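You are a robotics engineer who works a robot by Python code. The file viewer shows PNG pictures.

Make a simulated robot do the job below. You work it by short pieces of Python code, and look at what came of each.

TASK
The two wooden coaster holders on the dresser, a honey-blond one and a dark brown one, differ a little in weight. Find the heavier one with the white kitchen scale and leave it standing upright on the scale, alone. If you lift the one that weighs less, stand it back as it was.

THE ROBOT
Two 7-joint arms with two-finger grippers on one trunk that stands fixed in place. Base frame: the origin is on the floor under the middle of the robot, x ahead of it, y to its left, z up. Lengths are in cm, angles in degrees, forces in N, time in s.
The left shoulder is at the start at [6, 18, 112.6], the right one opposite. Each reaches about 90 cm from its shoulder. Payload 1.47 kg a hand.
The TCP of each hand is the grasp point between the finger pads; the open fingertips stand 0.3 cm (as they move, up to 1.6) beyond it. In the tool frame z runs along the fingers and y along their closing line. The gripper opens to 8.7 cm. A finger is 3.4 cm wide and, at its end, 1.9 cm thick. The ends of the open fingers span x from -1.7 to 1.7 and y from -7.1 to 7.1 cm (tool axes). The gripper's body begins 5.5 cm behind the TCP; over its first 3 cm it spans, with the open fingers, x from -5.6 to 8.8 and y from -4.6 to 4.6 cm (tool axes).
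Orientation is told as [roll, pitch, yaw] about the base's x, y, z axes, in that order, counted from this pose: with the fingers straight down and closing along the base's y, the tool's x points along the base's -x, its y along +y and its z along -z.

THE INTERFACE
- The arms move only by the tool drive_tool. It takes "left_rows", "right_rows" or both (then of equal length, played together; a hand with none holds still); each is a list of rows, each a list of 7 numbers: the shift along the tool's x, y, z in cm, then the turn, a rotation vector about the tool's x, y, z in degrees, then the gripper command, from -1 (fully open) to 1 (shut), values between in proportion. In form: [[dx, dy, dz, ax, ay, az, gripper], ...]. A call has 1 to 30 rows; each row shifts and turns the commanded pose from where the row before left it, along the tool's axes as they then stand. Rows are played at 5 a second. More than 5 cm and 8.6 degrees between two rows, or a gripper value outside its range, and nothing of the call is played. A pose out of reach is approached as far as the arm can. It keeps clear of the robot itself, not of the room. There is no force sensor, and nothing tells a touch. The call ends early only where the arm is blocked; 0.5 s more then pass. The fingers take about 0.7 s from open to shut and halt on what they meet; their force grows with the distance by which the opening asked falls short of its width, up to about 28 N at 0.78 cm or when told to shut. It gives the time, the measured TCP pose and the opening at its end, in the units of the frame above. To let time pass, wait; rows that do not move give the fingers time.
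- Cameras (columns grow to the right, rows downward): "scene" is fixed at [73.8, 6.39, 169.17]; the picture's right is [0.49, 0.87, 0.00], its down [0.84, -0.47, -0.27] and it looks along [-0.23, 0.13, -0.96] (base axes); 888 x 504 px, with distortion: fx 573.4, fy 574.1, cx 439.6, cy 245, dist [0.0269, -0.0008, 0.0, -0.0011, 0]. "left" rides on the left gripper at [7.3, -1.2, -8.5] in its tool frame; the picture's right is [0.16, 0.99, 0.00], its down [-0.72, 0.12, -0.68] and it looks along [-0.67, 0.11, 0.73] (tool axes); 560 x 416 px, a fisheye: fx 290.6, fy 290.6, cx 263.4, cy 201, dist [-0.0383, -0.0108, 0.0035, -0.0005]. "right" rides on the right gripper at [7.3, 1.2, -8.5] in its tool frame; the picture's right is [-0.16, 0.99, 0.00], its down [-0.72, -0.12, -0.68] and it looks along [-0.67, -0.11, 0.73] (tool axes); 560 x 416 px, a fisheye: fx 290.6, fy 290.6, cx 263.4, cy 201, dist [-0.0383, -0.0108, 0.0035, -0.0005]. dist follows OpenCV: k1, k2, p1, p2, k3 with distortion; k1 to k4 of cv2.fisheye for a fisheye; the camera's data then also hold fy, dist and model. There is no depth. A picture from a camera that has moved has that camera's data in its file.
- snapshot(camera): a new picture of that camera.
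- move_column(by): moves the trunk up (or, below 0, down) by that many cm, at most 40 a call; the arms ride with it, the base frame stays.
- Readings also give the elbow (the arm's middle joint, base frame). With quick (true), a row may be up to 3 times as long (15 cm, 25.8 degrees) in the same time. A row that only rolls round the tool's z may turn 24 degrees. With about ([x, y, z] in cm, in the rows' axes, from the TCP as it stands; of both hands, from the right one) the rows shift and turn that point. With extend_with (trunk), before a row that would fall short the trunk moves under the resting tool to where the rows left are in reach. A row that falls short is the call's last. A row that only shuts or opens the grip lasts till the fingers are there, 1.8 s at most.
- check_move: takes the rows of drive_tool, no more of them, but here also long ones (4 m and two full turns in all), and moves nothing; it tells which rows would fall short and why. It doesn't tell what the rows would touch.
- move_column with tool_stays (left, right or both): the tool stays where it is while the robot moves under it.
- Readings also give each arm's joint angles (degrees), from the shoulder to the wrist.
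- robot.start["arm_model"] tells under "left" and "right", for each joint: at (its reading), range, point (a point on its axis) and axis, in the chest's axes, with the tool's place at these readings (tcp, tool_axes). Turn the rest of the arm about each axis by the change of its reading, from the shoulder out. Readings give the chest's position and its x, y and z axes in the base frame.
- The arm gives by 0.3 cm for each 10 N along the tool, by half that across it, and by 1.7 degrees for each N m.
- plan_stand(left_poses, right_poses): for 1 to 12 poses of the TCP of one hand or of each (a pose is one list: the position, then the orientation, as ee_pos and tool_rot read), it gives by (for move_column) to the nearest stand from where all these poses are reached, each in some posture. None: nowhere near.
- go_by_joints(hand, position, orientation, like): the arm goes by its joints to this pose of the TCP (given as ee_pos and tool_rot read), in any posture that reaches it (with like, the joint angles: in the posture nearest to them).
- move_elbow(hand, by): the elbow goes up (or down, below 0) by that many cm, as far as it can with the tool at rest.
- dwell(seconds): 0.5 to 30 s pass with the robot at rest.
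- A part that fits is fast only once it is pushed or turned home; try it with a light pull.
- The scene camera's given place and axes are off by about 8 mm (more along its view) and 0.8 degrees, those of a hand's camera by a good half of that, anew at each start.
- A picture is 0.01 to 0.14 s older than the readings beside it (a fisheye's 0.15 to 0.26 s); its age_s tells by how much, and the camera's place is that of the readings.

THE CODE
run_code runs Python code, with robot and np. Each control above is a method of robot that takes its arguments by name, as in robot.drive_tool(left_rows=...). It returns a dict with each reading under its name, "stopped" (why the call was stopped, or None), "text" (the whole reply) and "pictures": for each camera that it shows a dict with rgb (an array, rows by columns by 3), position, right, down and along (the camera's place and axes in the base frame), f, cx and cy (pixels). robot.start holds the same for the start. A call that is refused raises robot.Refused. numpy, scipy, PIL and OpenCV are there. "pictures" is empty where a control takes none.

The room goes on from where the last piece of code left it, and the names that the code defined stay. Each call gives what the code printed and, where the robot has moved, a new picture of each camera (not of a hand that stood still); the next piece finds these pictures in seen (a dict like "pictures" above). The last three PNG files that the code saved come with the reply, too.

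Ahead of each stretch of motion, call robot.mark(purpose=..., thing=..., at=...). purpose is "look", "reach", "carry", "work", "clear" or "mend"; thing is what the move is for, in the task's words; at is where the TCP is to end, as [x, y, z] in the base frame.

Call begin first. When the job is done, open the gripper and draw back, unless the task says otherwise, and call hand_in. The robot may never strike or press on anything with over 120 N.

Request:
begin()

```text
The code runs in /workdir/runs/start0.
time: 0.0
left_ee_pos: [47.76, 38.24, 108.79]
left_tool_rot: [-0.1, 0.0, 0.0]
left_width: 8.7
left_joint angles: [14.4, 14.5, -4.4, 104.3, -21.6, 56.5, -7.3]
left_elbow: [18.12, 32.9, 143.67]
right_ee_pos: [55.95, -3.83, 103.38]
right_tool_rot: [0.0, 0.0, 0.0]
right_width: 8.68
right_joint angles: [-20.5, 39.8, -3.0, 95.0, -21.4, 53.7, 32.2]
right_elbow: [30.71, -18.36, 139.48]
trunk travel left (down, up): [-12.5, 10.5]
chest position: [3.02, 0.02, 112.61]
chest axes: [[1.0, 0.0, 0.0], [0.0, 1.0, 0.0], [0.0, 0.0, 1.0]]
at 0 s; pictures: scene, right, left
```

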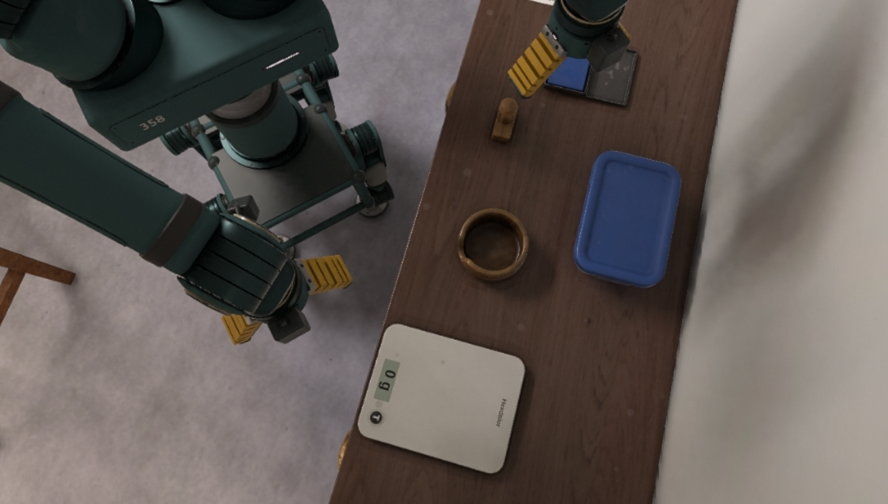

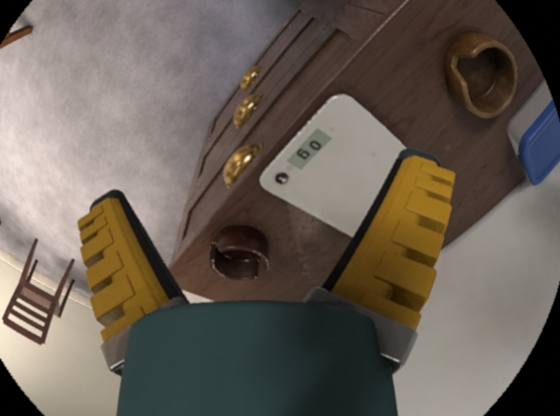

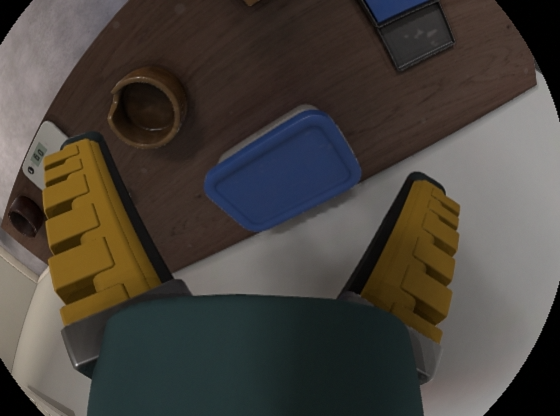

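```python
import numpy as np, cv2
from PIL import Image
S=robot.start
print(S.keys())
for k,v in S['pictures'].items():
    print(k,{a:b for a,b in v.items() if a!='rgb'})
print(S['arm_model'])
for k,v in S['pictures'].items():
    im=Image.fromarray(v['rgb']); s=2 if k=='scene' else 3
    im.resize((im.width*s,im.height*s),Image.LANCZOS).save(f'{k}0.png')
```

```text
dict_keys(['stopped', 'text', 'time', 'left_ee_pos', 'left_tool_rot', 'left_width', 'left_joint angles', 'left_elbow', 'right_ee_pos', 'right_tool_rot', 'right_width', 'right_joint angles', 'right_elbow', 'trunk travel left (down, up)', 'chest position', 'chest axes', 'pictures', 'arm_model'])
scene {'position': array([ 73.8 ,   6.39, 169.17]), 'right': array([0.4859, 0.874 , 0.    ]), 'down': array([ 0.8425, -0.4684, -0.2661]), 'along': array([-0.2326,  0.1293, -0.9639]), 'f': 573.4, 'cx': 439.6, 'cy': 245.0, 'fy': 574.1, 'dist': array([ 0.0269, -0.0008,  0.    , -0.0011,  0.    ]), 'model': 'radial', 'age_s': 0.07}
right {'position': array([ 48.74,  -2.69, 111.79]), 'right': array([ 1.590e-01,  9.872e-01, -4.000e-04]), 'down': array([ 0.7236, -0.1163,  0.6803]), 'along': array([ 0.6717, -0.1085, -0.7329]), 'f': 290.6, 'cx': 263.4, 'cy': 201.0, 'fy': 290.6, 'dist': array([-0.0383, -0.0108,  0.0035, -0.0005]), 'model': 'fisheye', 'age_s': 0.25}
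left {'position': array([ 40.5 ,  37.04, 117.39]), 'right': array([-1.580e-01,  9.874e-01,  3.000e-04]), 'down': array([0.7235, 0.1156, 0.6806]), 'along': array([ 0.672 ,  0.1079, -0.7327]), 'f': 290.6, 'cx': 263.4, 'cy': 201.0, 'fy': 290.6, 'dist': array([-0.0383, -0.0108,  0.0035, -0.0005]), 'model': 'fisheye', 'age_s': 0.171}
{'left': {'at': [14.4, 14.49, -4.37, 104.3, -21.58, 56.53, -7.32], 'range': [[-129.0, 129.0], [-84.0, 118.0], [-147.0, 147.0], [2.0, 147.0], [-164.0, 164.0], [-115.0, 115.0], [-172.0, 172.0]], 'point': [[3.0, 12.29, -15.56], [3.0, 17.97, 0.0], [5.65, 22.23, 9.7], [15.26, 32.97, 31.05], [25.89, 35.72, 28.04], [44.8, 38.16, 15.45], [44.81, 38.16, 8.45]], 'axis': [[0.0, 0.3429, 0.9394], [-0.2487, 0.9099, -0.3321], [-0.2423, -0.3904, -0.8882], [-0.3195, 0.8965, -0.307], [-0.8278, -0.1064, 0.5508], [-0.1274, 0.9918, 0.0001], [-0.0009, -0.0002, 1.0]], 'slides': [False, False, False, False, False, False, False], 'tcp': [44.82, 38.16, -3.79], 'tool_axes': [[-1.0, 0.0001, -0.0009], [0.0001, 1.0, 0.0002], [0.0009, 0.0002, -1.0]]}, 'right': {'at': [-20.53, 39.76, -2.96, 94.97, -21.42, 53.74, 32.18], 'range': [[-129.0, 129.0], [-84.0, 118.0], [-147.0, 147.0], [2.0, 147.0], [-164.0, 164.0], [-115.0, 115.0], [-172.0, 172.0]], 'point': [[3.0, -12.29, -15.56], [3.0, -17.97, 0.0], [9.54, -18.55, 8.73], [27.57, -18.3, 27.12], [37.38, -13.74, 23.58], [52.98, -3.93, 10.06], [52.98, -3.93, 3.06]], 'axis': [[0.0, 0.3429, -0.9394], [-0.3506, 0.8797, 0.3211], [0.5989, -0.053, 0.7991], [-0.313, 0.903, 0.2944], [0.6825, 0.4294, -0.5915], [-0.5326, 0.8464, 0.0], [0.0, 0.0, -1.0]], 'slides': [False, False, False, False, False, False, False], 'tcp': [52.98, -3.93, -9.18], 'tool_axes': [[-1.0, -0.0001, 0.0], [-0.0001, 1.0, 0.0], [0.0, 0.0, -1.0]]}}
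at 0 s; pictures: scene0.png, right0.png, left0.png
```

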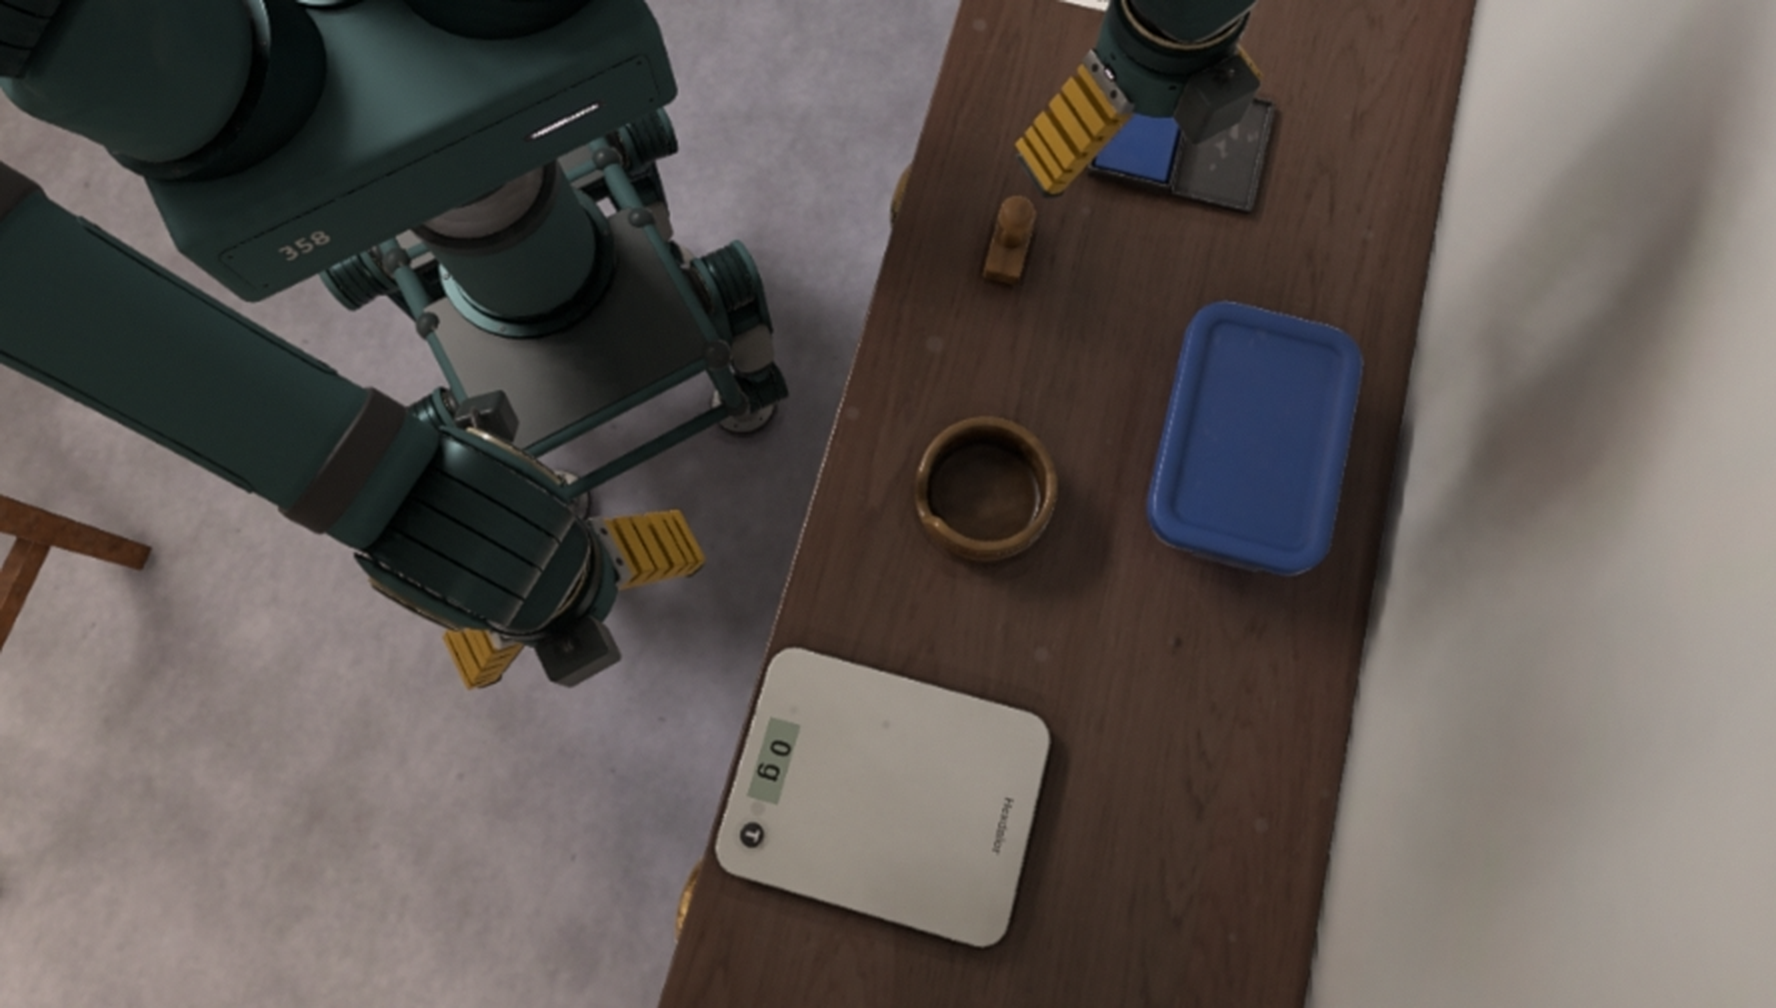

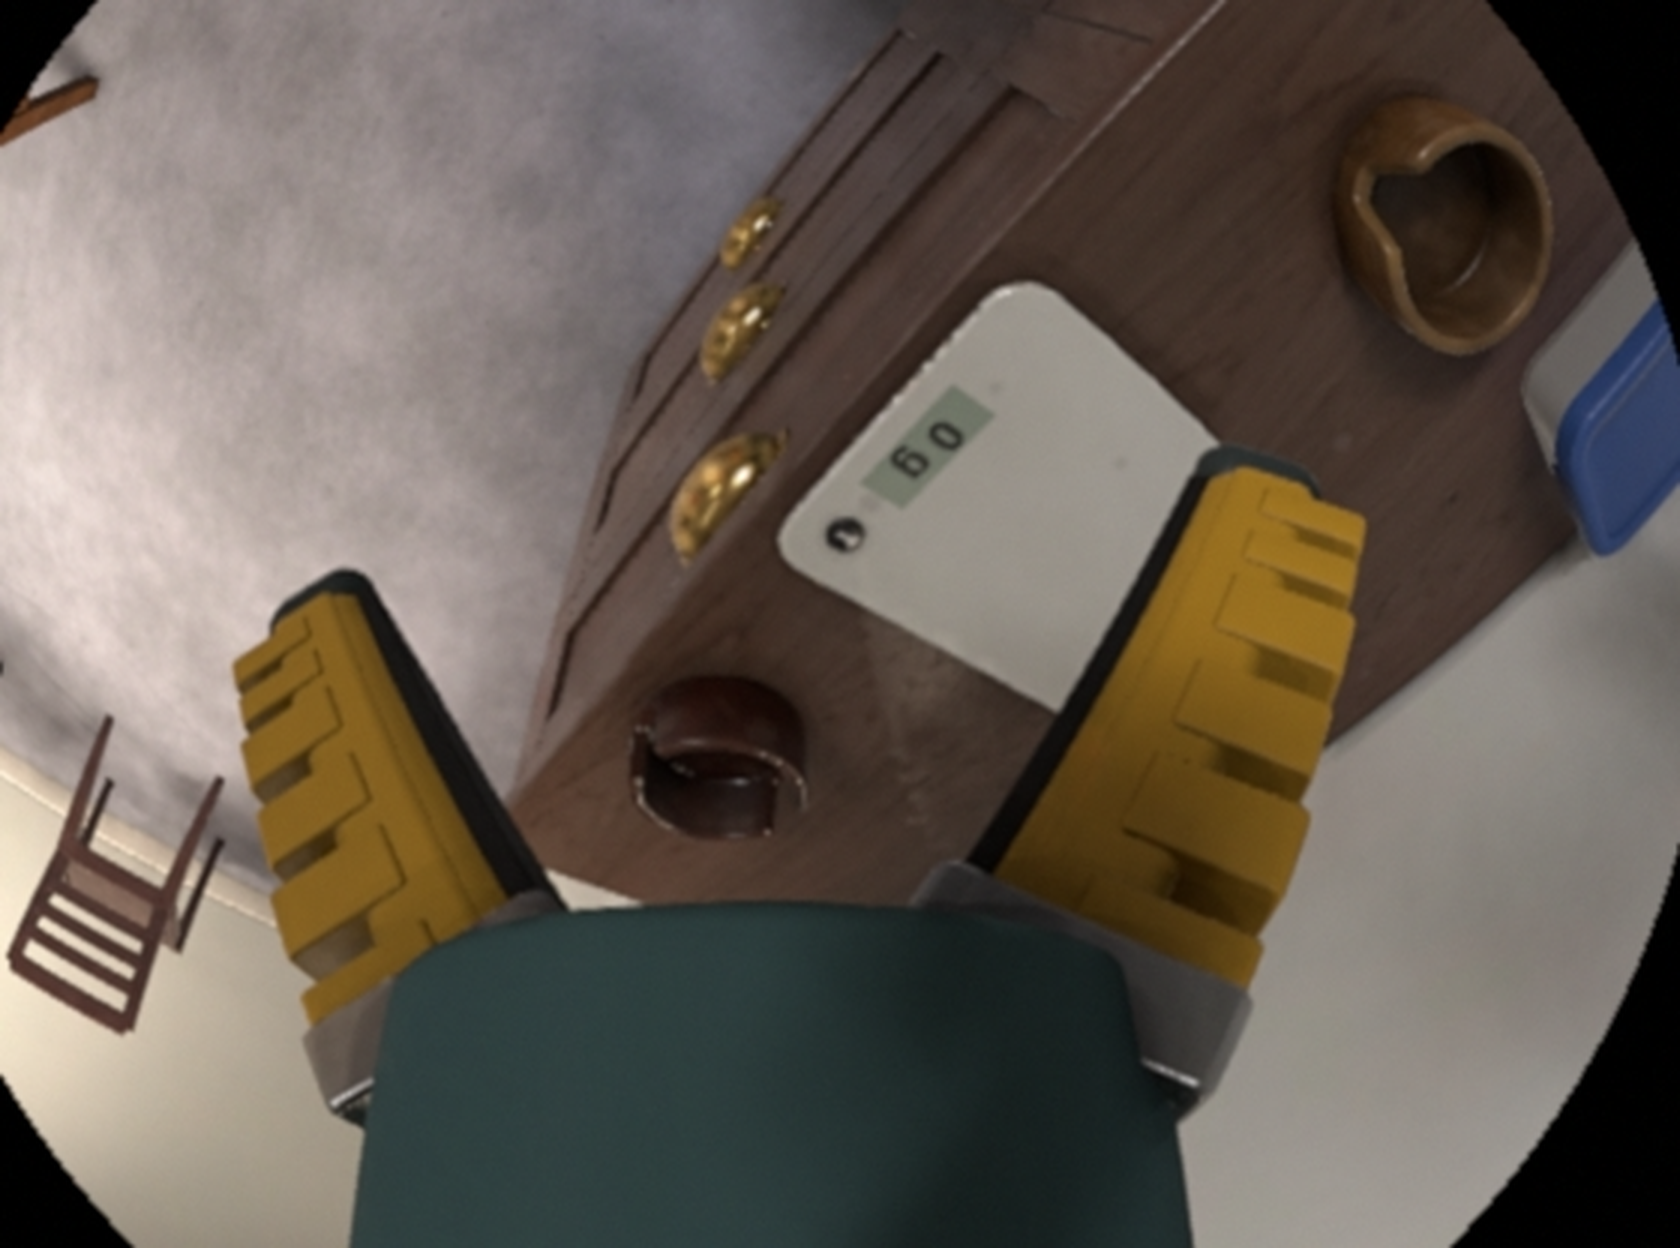

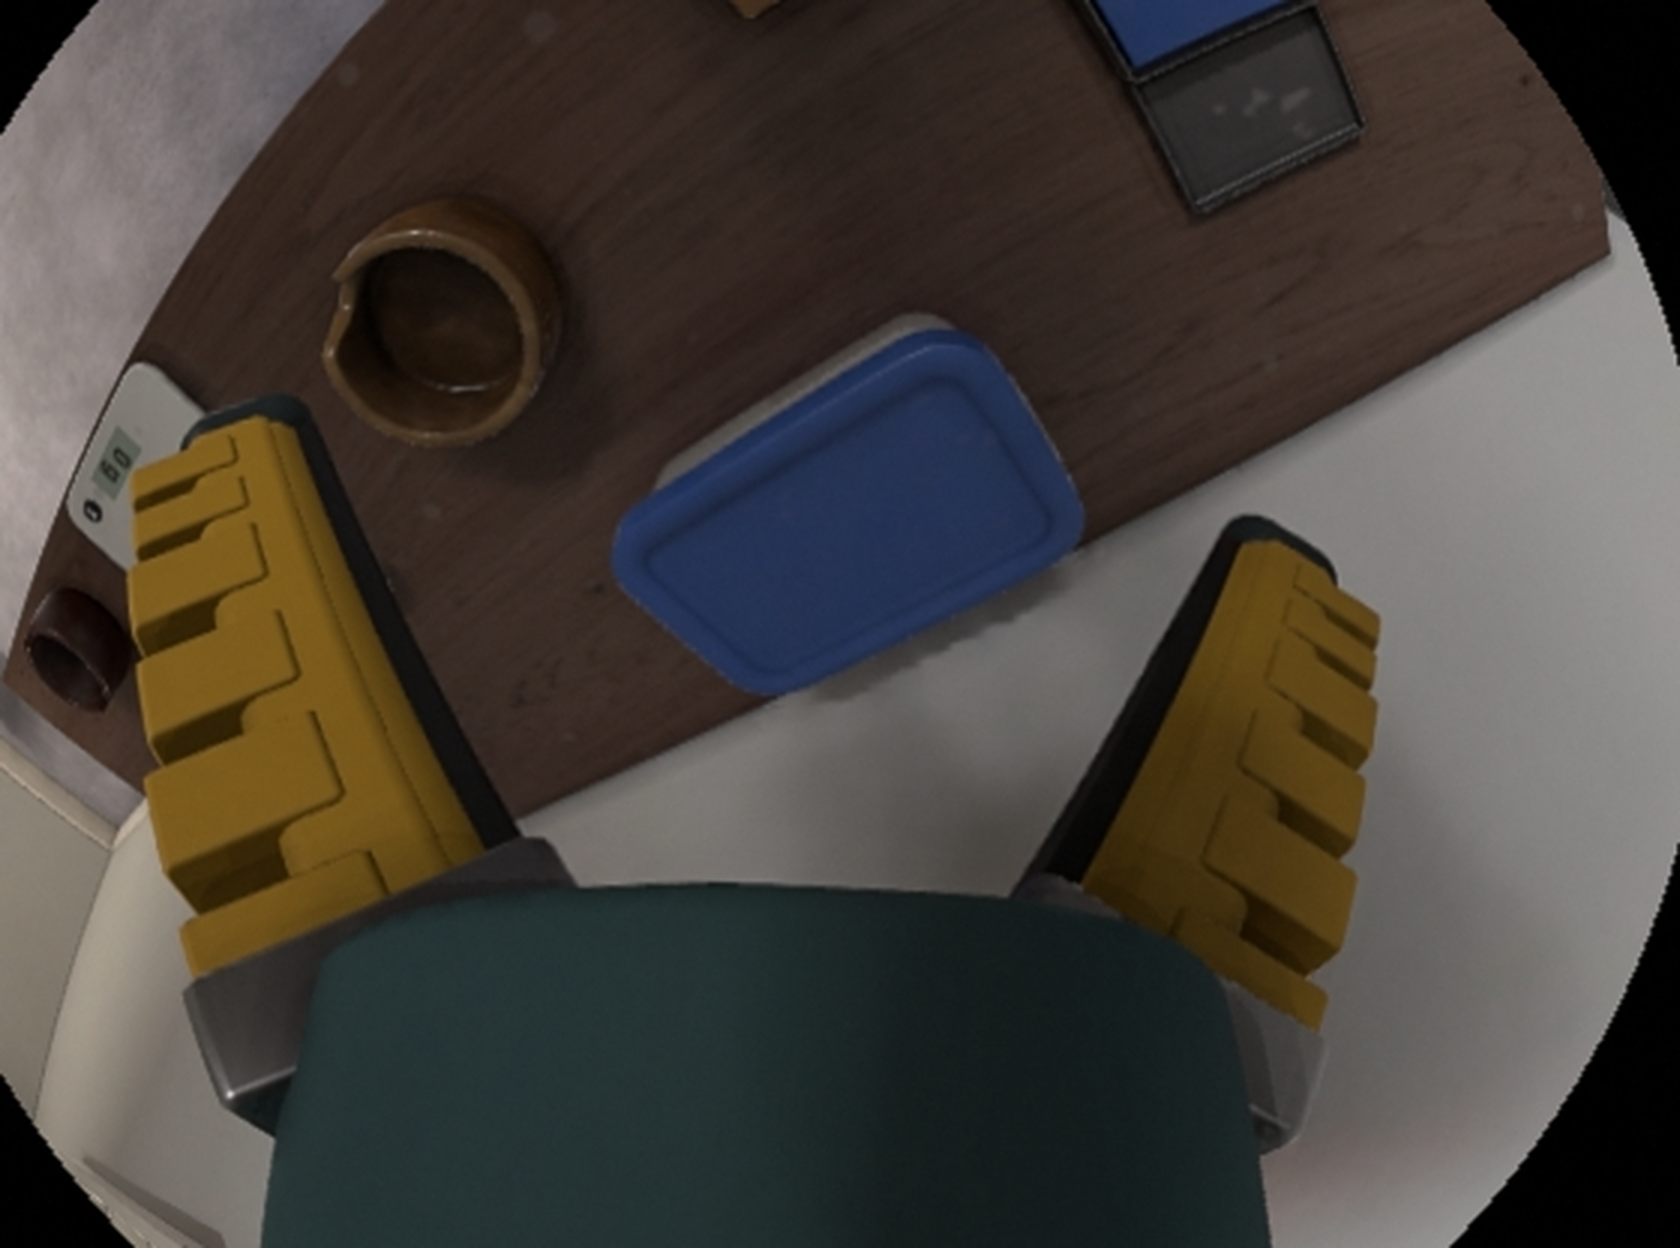

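```python
from scipy.spatial.transform import Rotation as Rot
from scipy.optimize import least_squares
def Kof(c): return np.array([[c['f'],0,c['cx']],[0,c.get('fy',c['f']),c['cy']],[0,0,1.]])
def Rof(c): return np.stack([c['right'],c['down'],c['along']],1)
def ray(c,uv):
    p=np.array(uv,float).reshape(-1,1,2)
    if c['model']=='fisheye':
        x=(p[:,0,0]-c['cx'])/c['f']; y=(p[:,0,1]-c['cy'])/c['fy']; td=np.hypot(x,y); t=td.copy(); k=c['dist']
        for _ in range(30): t=td/(1+k[0]*t**2+k[1]*t**4+k[2]*t**6+k[3]*t**8)
        d=np.stack([np.sin(t)*x/td,np.sin(t)*y/td,np.cos(t)],1)
    else:
        n=cv2.undistortPoints(p,Kof(c),np.array(c['dist'])).reshape(-1,2)
        d=np.c_[n,np.ones(len(n))]; d/=np.linalg.norm(d,axis=1)[:,None]
    return (d@Rof(c).T).squeeze()
def proj(c,P):
    q=(np.array(P,float).reshape(-1,3)-c['position'])@Rof(c)
    if c['model']=='fisheye':
        r=np.hypot(q[:,0],q[:,1]); t=np.arctan2(r,q[:,2]); k=c['dist']
        td=t*(1+k[0]*t**2+k[1]*t**4+k[2]*t**6+k[3]*t**8)
        return np.stack([c['cx']+c['f']*td*q[:,0]/r,c['cy']+c['fy']*td*q[:,1]/r],1).squeeze()
    return cv2.projectPoints(q,np.zeros(3),np.zeros(3),Kof(c),np.array(c['dist']))[0].reshape(-1,2).squeeze()
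def onz(c,uv,z):
    d=np.atleast_2d(ray(c,uv)); t=(z-c['position'][2])/d[:,2]
    return (c['position']+d*t[:,None]).squeeze()
def tri(obs):
    A=np.zeros((3,3));b=np.zeros(3)
    for c,uv in obs:
        d=ray(c,uv);M=np.eye(3)-np.outer(d,d);A+=M;b+=M@c['position']
    P=np.linalg.solve(A,b)
    return P,[np.round(proj(c,P)-uv,1) for c,uv in obs]
def u(x,y,s): return np.array([(x+.5)/s-.5,(y+.5)/s-.5])
P0=S['pictures']; sc,r0,l0=P0['scene'],P0['right'],P0['left']
np.set_printoptions(precision=2,suppress=True)
pts={'T':[(sc,u(751,834,2)),(r0,u(845,535,3)),(l0,u(93,511,3))],
'spot':[(sc,u(1041,655,2)),(r0,u(1342,441,3)),(l0,u(432,511,3))],
'dark':[(sc,u(1178,642,2)),(r0,u(1454,497,3)),(l0,u(598,589,3))],
's2':[(sc,u(852,412,2)),(l0,u(348,72,3))],
's3':[(sc,u(934,344,2)),(l0,u(540,25,3))],
'scalespot':[(sc,u(886,724,2)),(r0,u(1120,463,3))],
'zero':[(sc,u(780,748,2)),(r0,u(947,437,3)),(l0,u(121,457,3))],
}
for k,o in pts.items(): print(k,*tri(o))
def crop(c,box,s,name,gamma=1.0):
    im=c['rgb'][box[1]:box[3],box[0]:box[2]]
    im=(255*(im/255.)**gamma).astype(np.uint8)
    im=cv2.resize(im,None,fx=s,fy=s,interpolation=cv2.INTER_CUBIC)
    Image.fromarray(im).save(name); return im
crop(r0,(190,205,290,295),10,'a.png',0.6)
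crop(r0,(430,20,530,130),9,'b.png',0.7)
crop(l0,(95,55,200,160),9,'c.png',0.7)
```

```text
T [70.89 -3.29 83.47] [array([-4.9,  2.9]), array([ 5.9, -2.7]), array([0.1, 1. ])]
spot [70.4  21.73 80.72] [array([-4. ,  5.8]), array([ 5.3, -2.5]), array([1. , 0.6])]
dark [74.76 31.47 80.69] [array([-3.6,  6.3]), array([ 4.5, -1.9]), array([1.2, 0.1])]
s2 [45.79 19.15 82.18] [array([-1.5, -0.8]), array([1.1, 1.4])]
s3 [43.97 27.79 82.24] [array([-1.4, -0.6]), array([1.1, 1.4])]
scalespot [69.2   8.78 82.84] [array([-4.2,  5.4]), array([ 7. , -2.8])]
zero [66.64  1.21 83.34] [array([-5.1,  3.4]), array([ 6.3, -3.8]), array([0.4, 1.6])]
at 0 s; pictures: a.png, b.png, c.png
```

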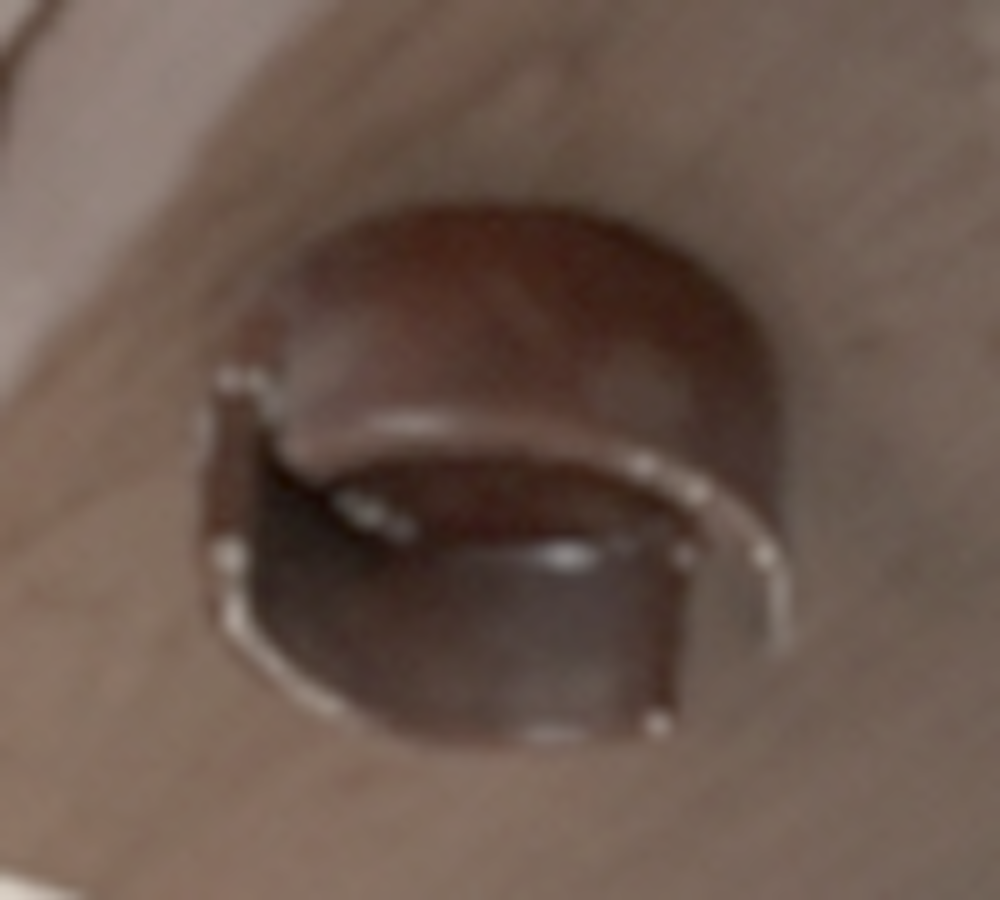

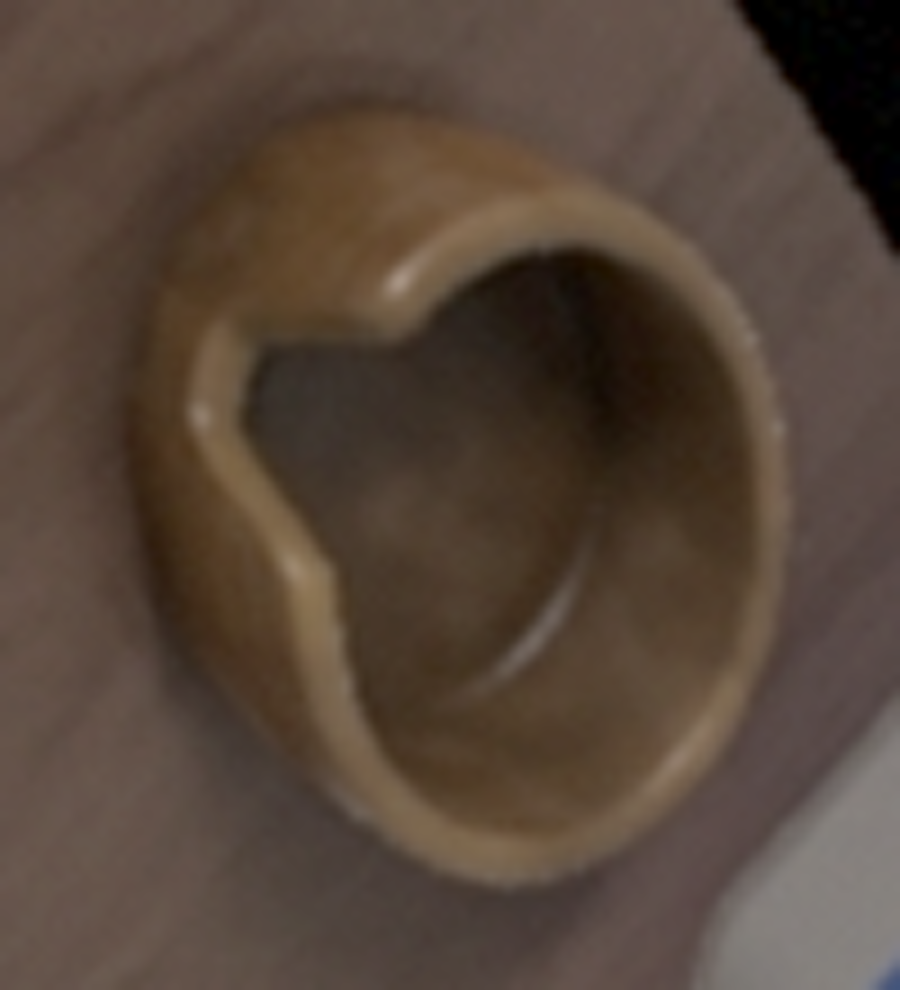

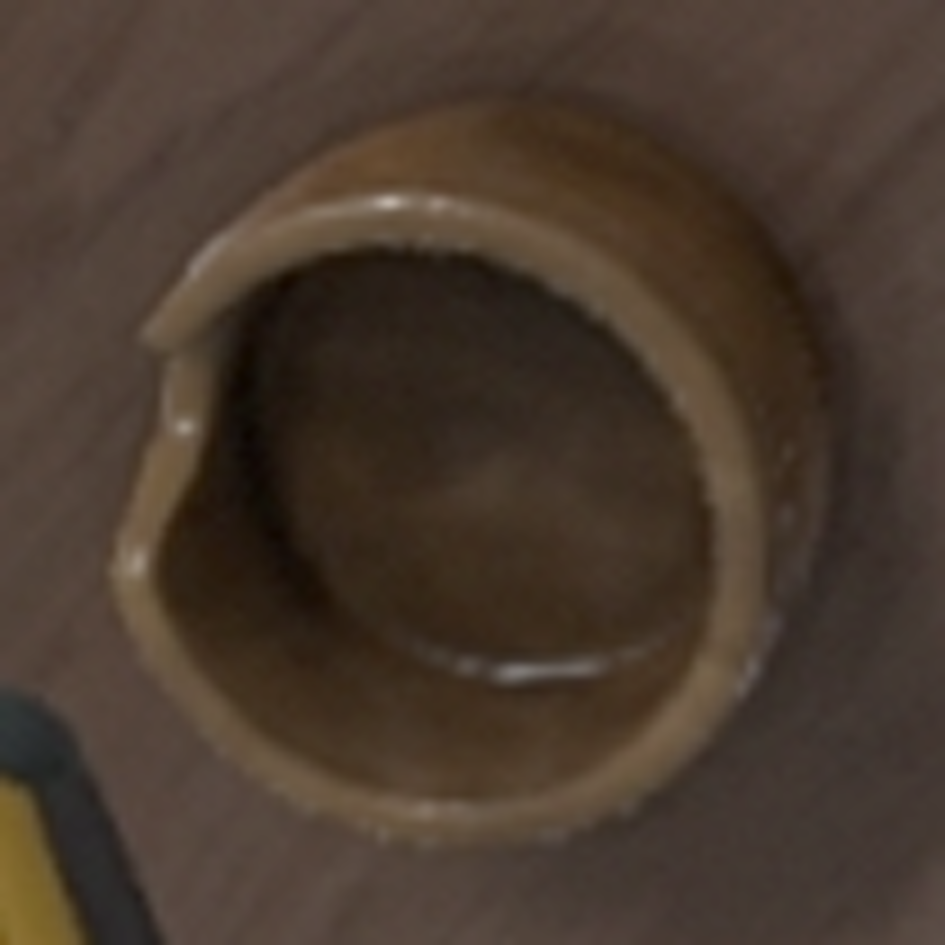

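```python
print(tri([(r0,u(718,790,3)),(l0,u(68,662,3))]))
print(onz(r0,u(718,790,3),86),onz(r0,u(725,678,3),81))
print(tri([(sc,u(986,487,2)),(r0,u(1460,238,3)),(l0,u(435,337,3))]))
for p in [(790,648),(1050,720),(1000,945),(715,865)]: print(onz(sc,u(*p,2),83))
crop(sc,(445,195,545,295),10,'a.png',0.7)
crop(l0,(0,110,80,250),8,'b.png',0.6)
crop(sc,(200,230,370,360),7,'c.png',0.7)
```

```text
(array([ 85.16, -12.47,  85.32]), [array([-0.1, -1.8]), array([-0.2,  1.2])])
[ 84.71 -12.32  86.  ] [ 81.65 -11.53  81.  ]
(array([57.78, 24.13, 84.11]), [array([-2.9,  7.2]), array([ 5.9, -4.3]), array([1.4, 0.8])])
[60.44  6.12 83.  ]
[74.45 20.41 83.  ]
[85.92  9.3  83.  ]
[71.48 -5.74 83.  ]
at 0 s; pictures: a.png, b.png, c.png
```

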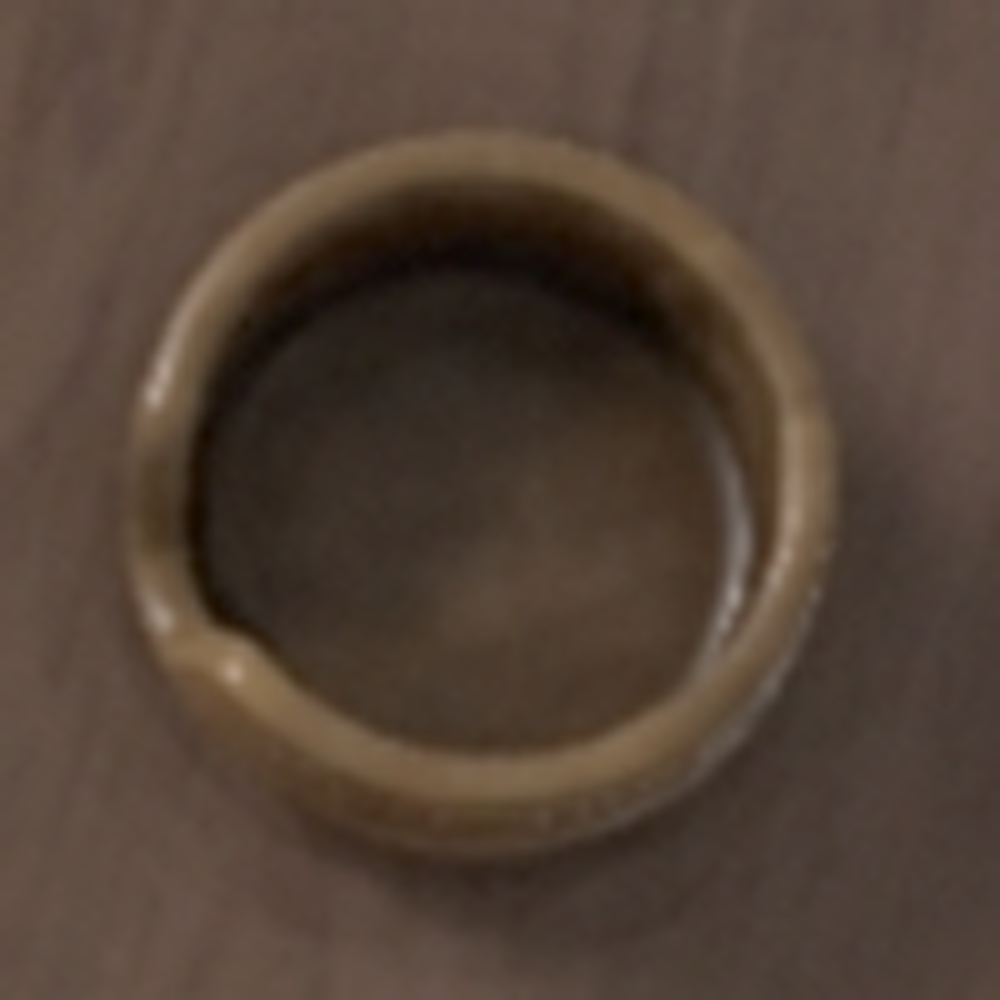

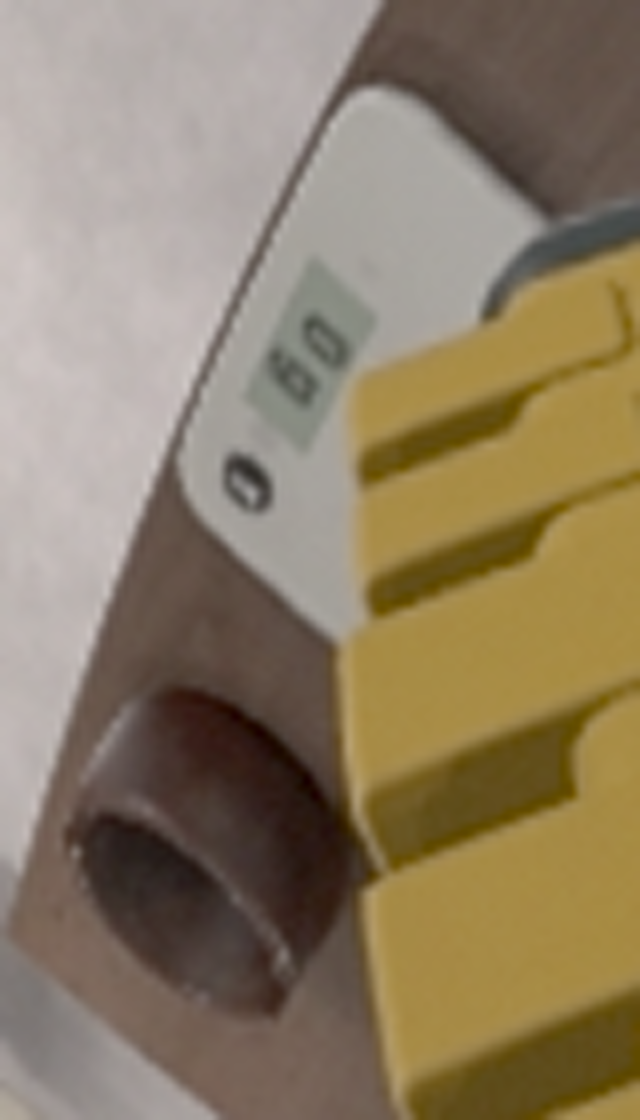

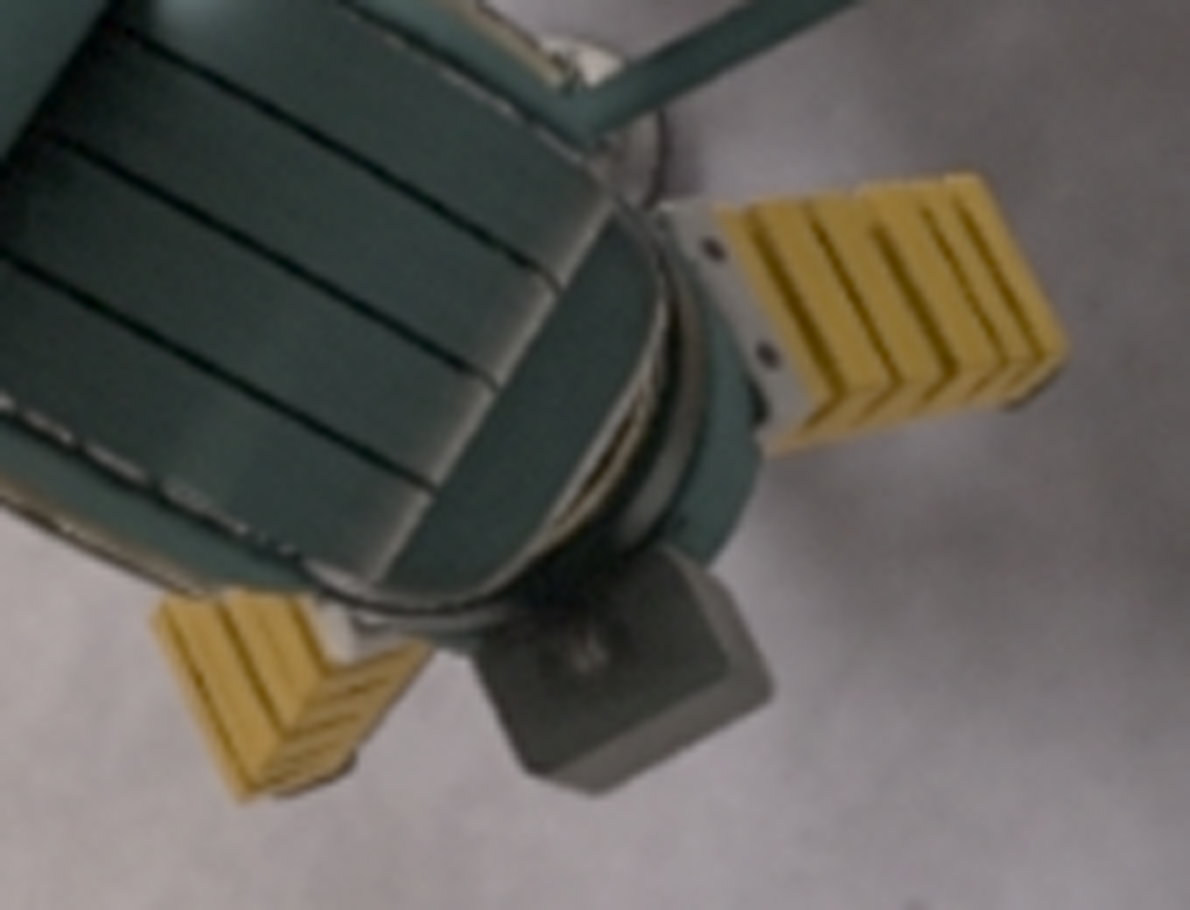

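```python
def gcrop(c,box,s,name,gamma=0.7,step=10,pts=None,lines=None):
    im=c['rgb'][box[1]:box[3],box[0]:box[2]]
    im=(255*(im/255.)**gamma).astype(np.uint8)
    im=cv2.resize(im,None,fx=s,fy=s,interpolation=cv2.INTER_CUBIC)
    T=lambda p:(int(round((p[0]-box[0]+.5)*s-.5)),int(round((p[1]-box[1]+.5)*s-.5)))
    if pts is not None:
        for p in np.reshape(pts,(-1,2)): cv2.circle(im,T(p),2,(0,255,0),-1)
    if name: Image.fromarray(im).save(name)
    return im
gcrop(sc,(345,305,545,485),6,'a.png',0.8)
gcrop(r0,(250,80,420,250),7,'b.png',0.8)
gcrop(sc,(470,0,740,180),5,'c.png',0.7)
```

```text
at 0 s; pictures: a.png, b.png, c.png
```

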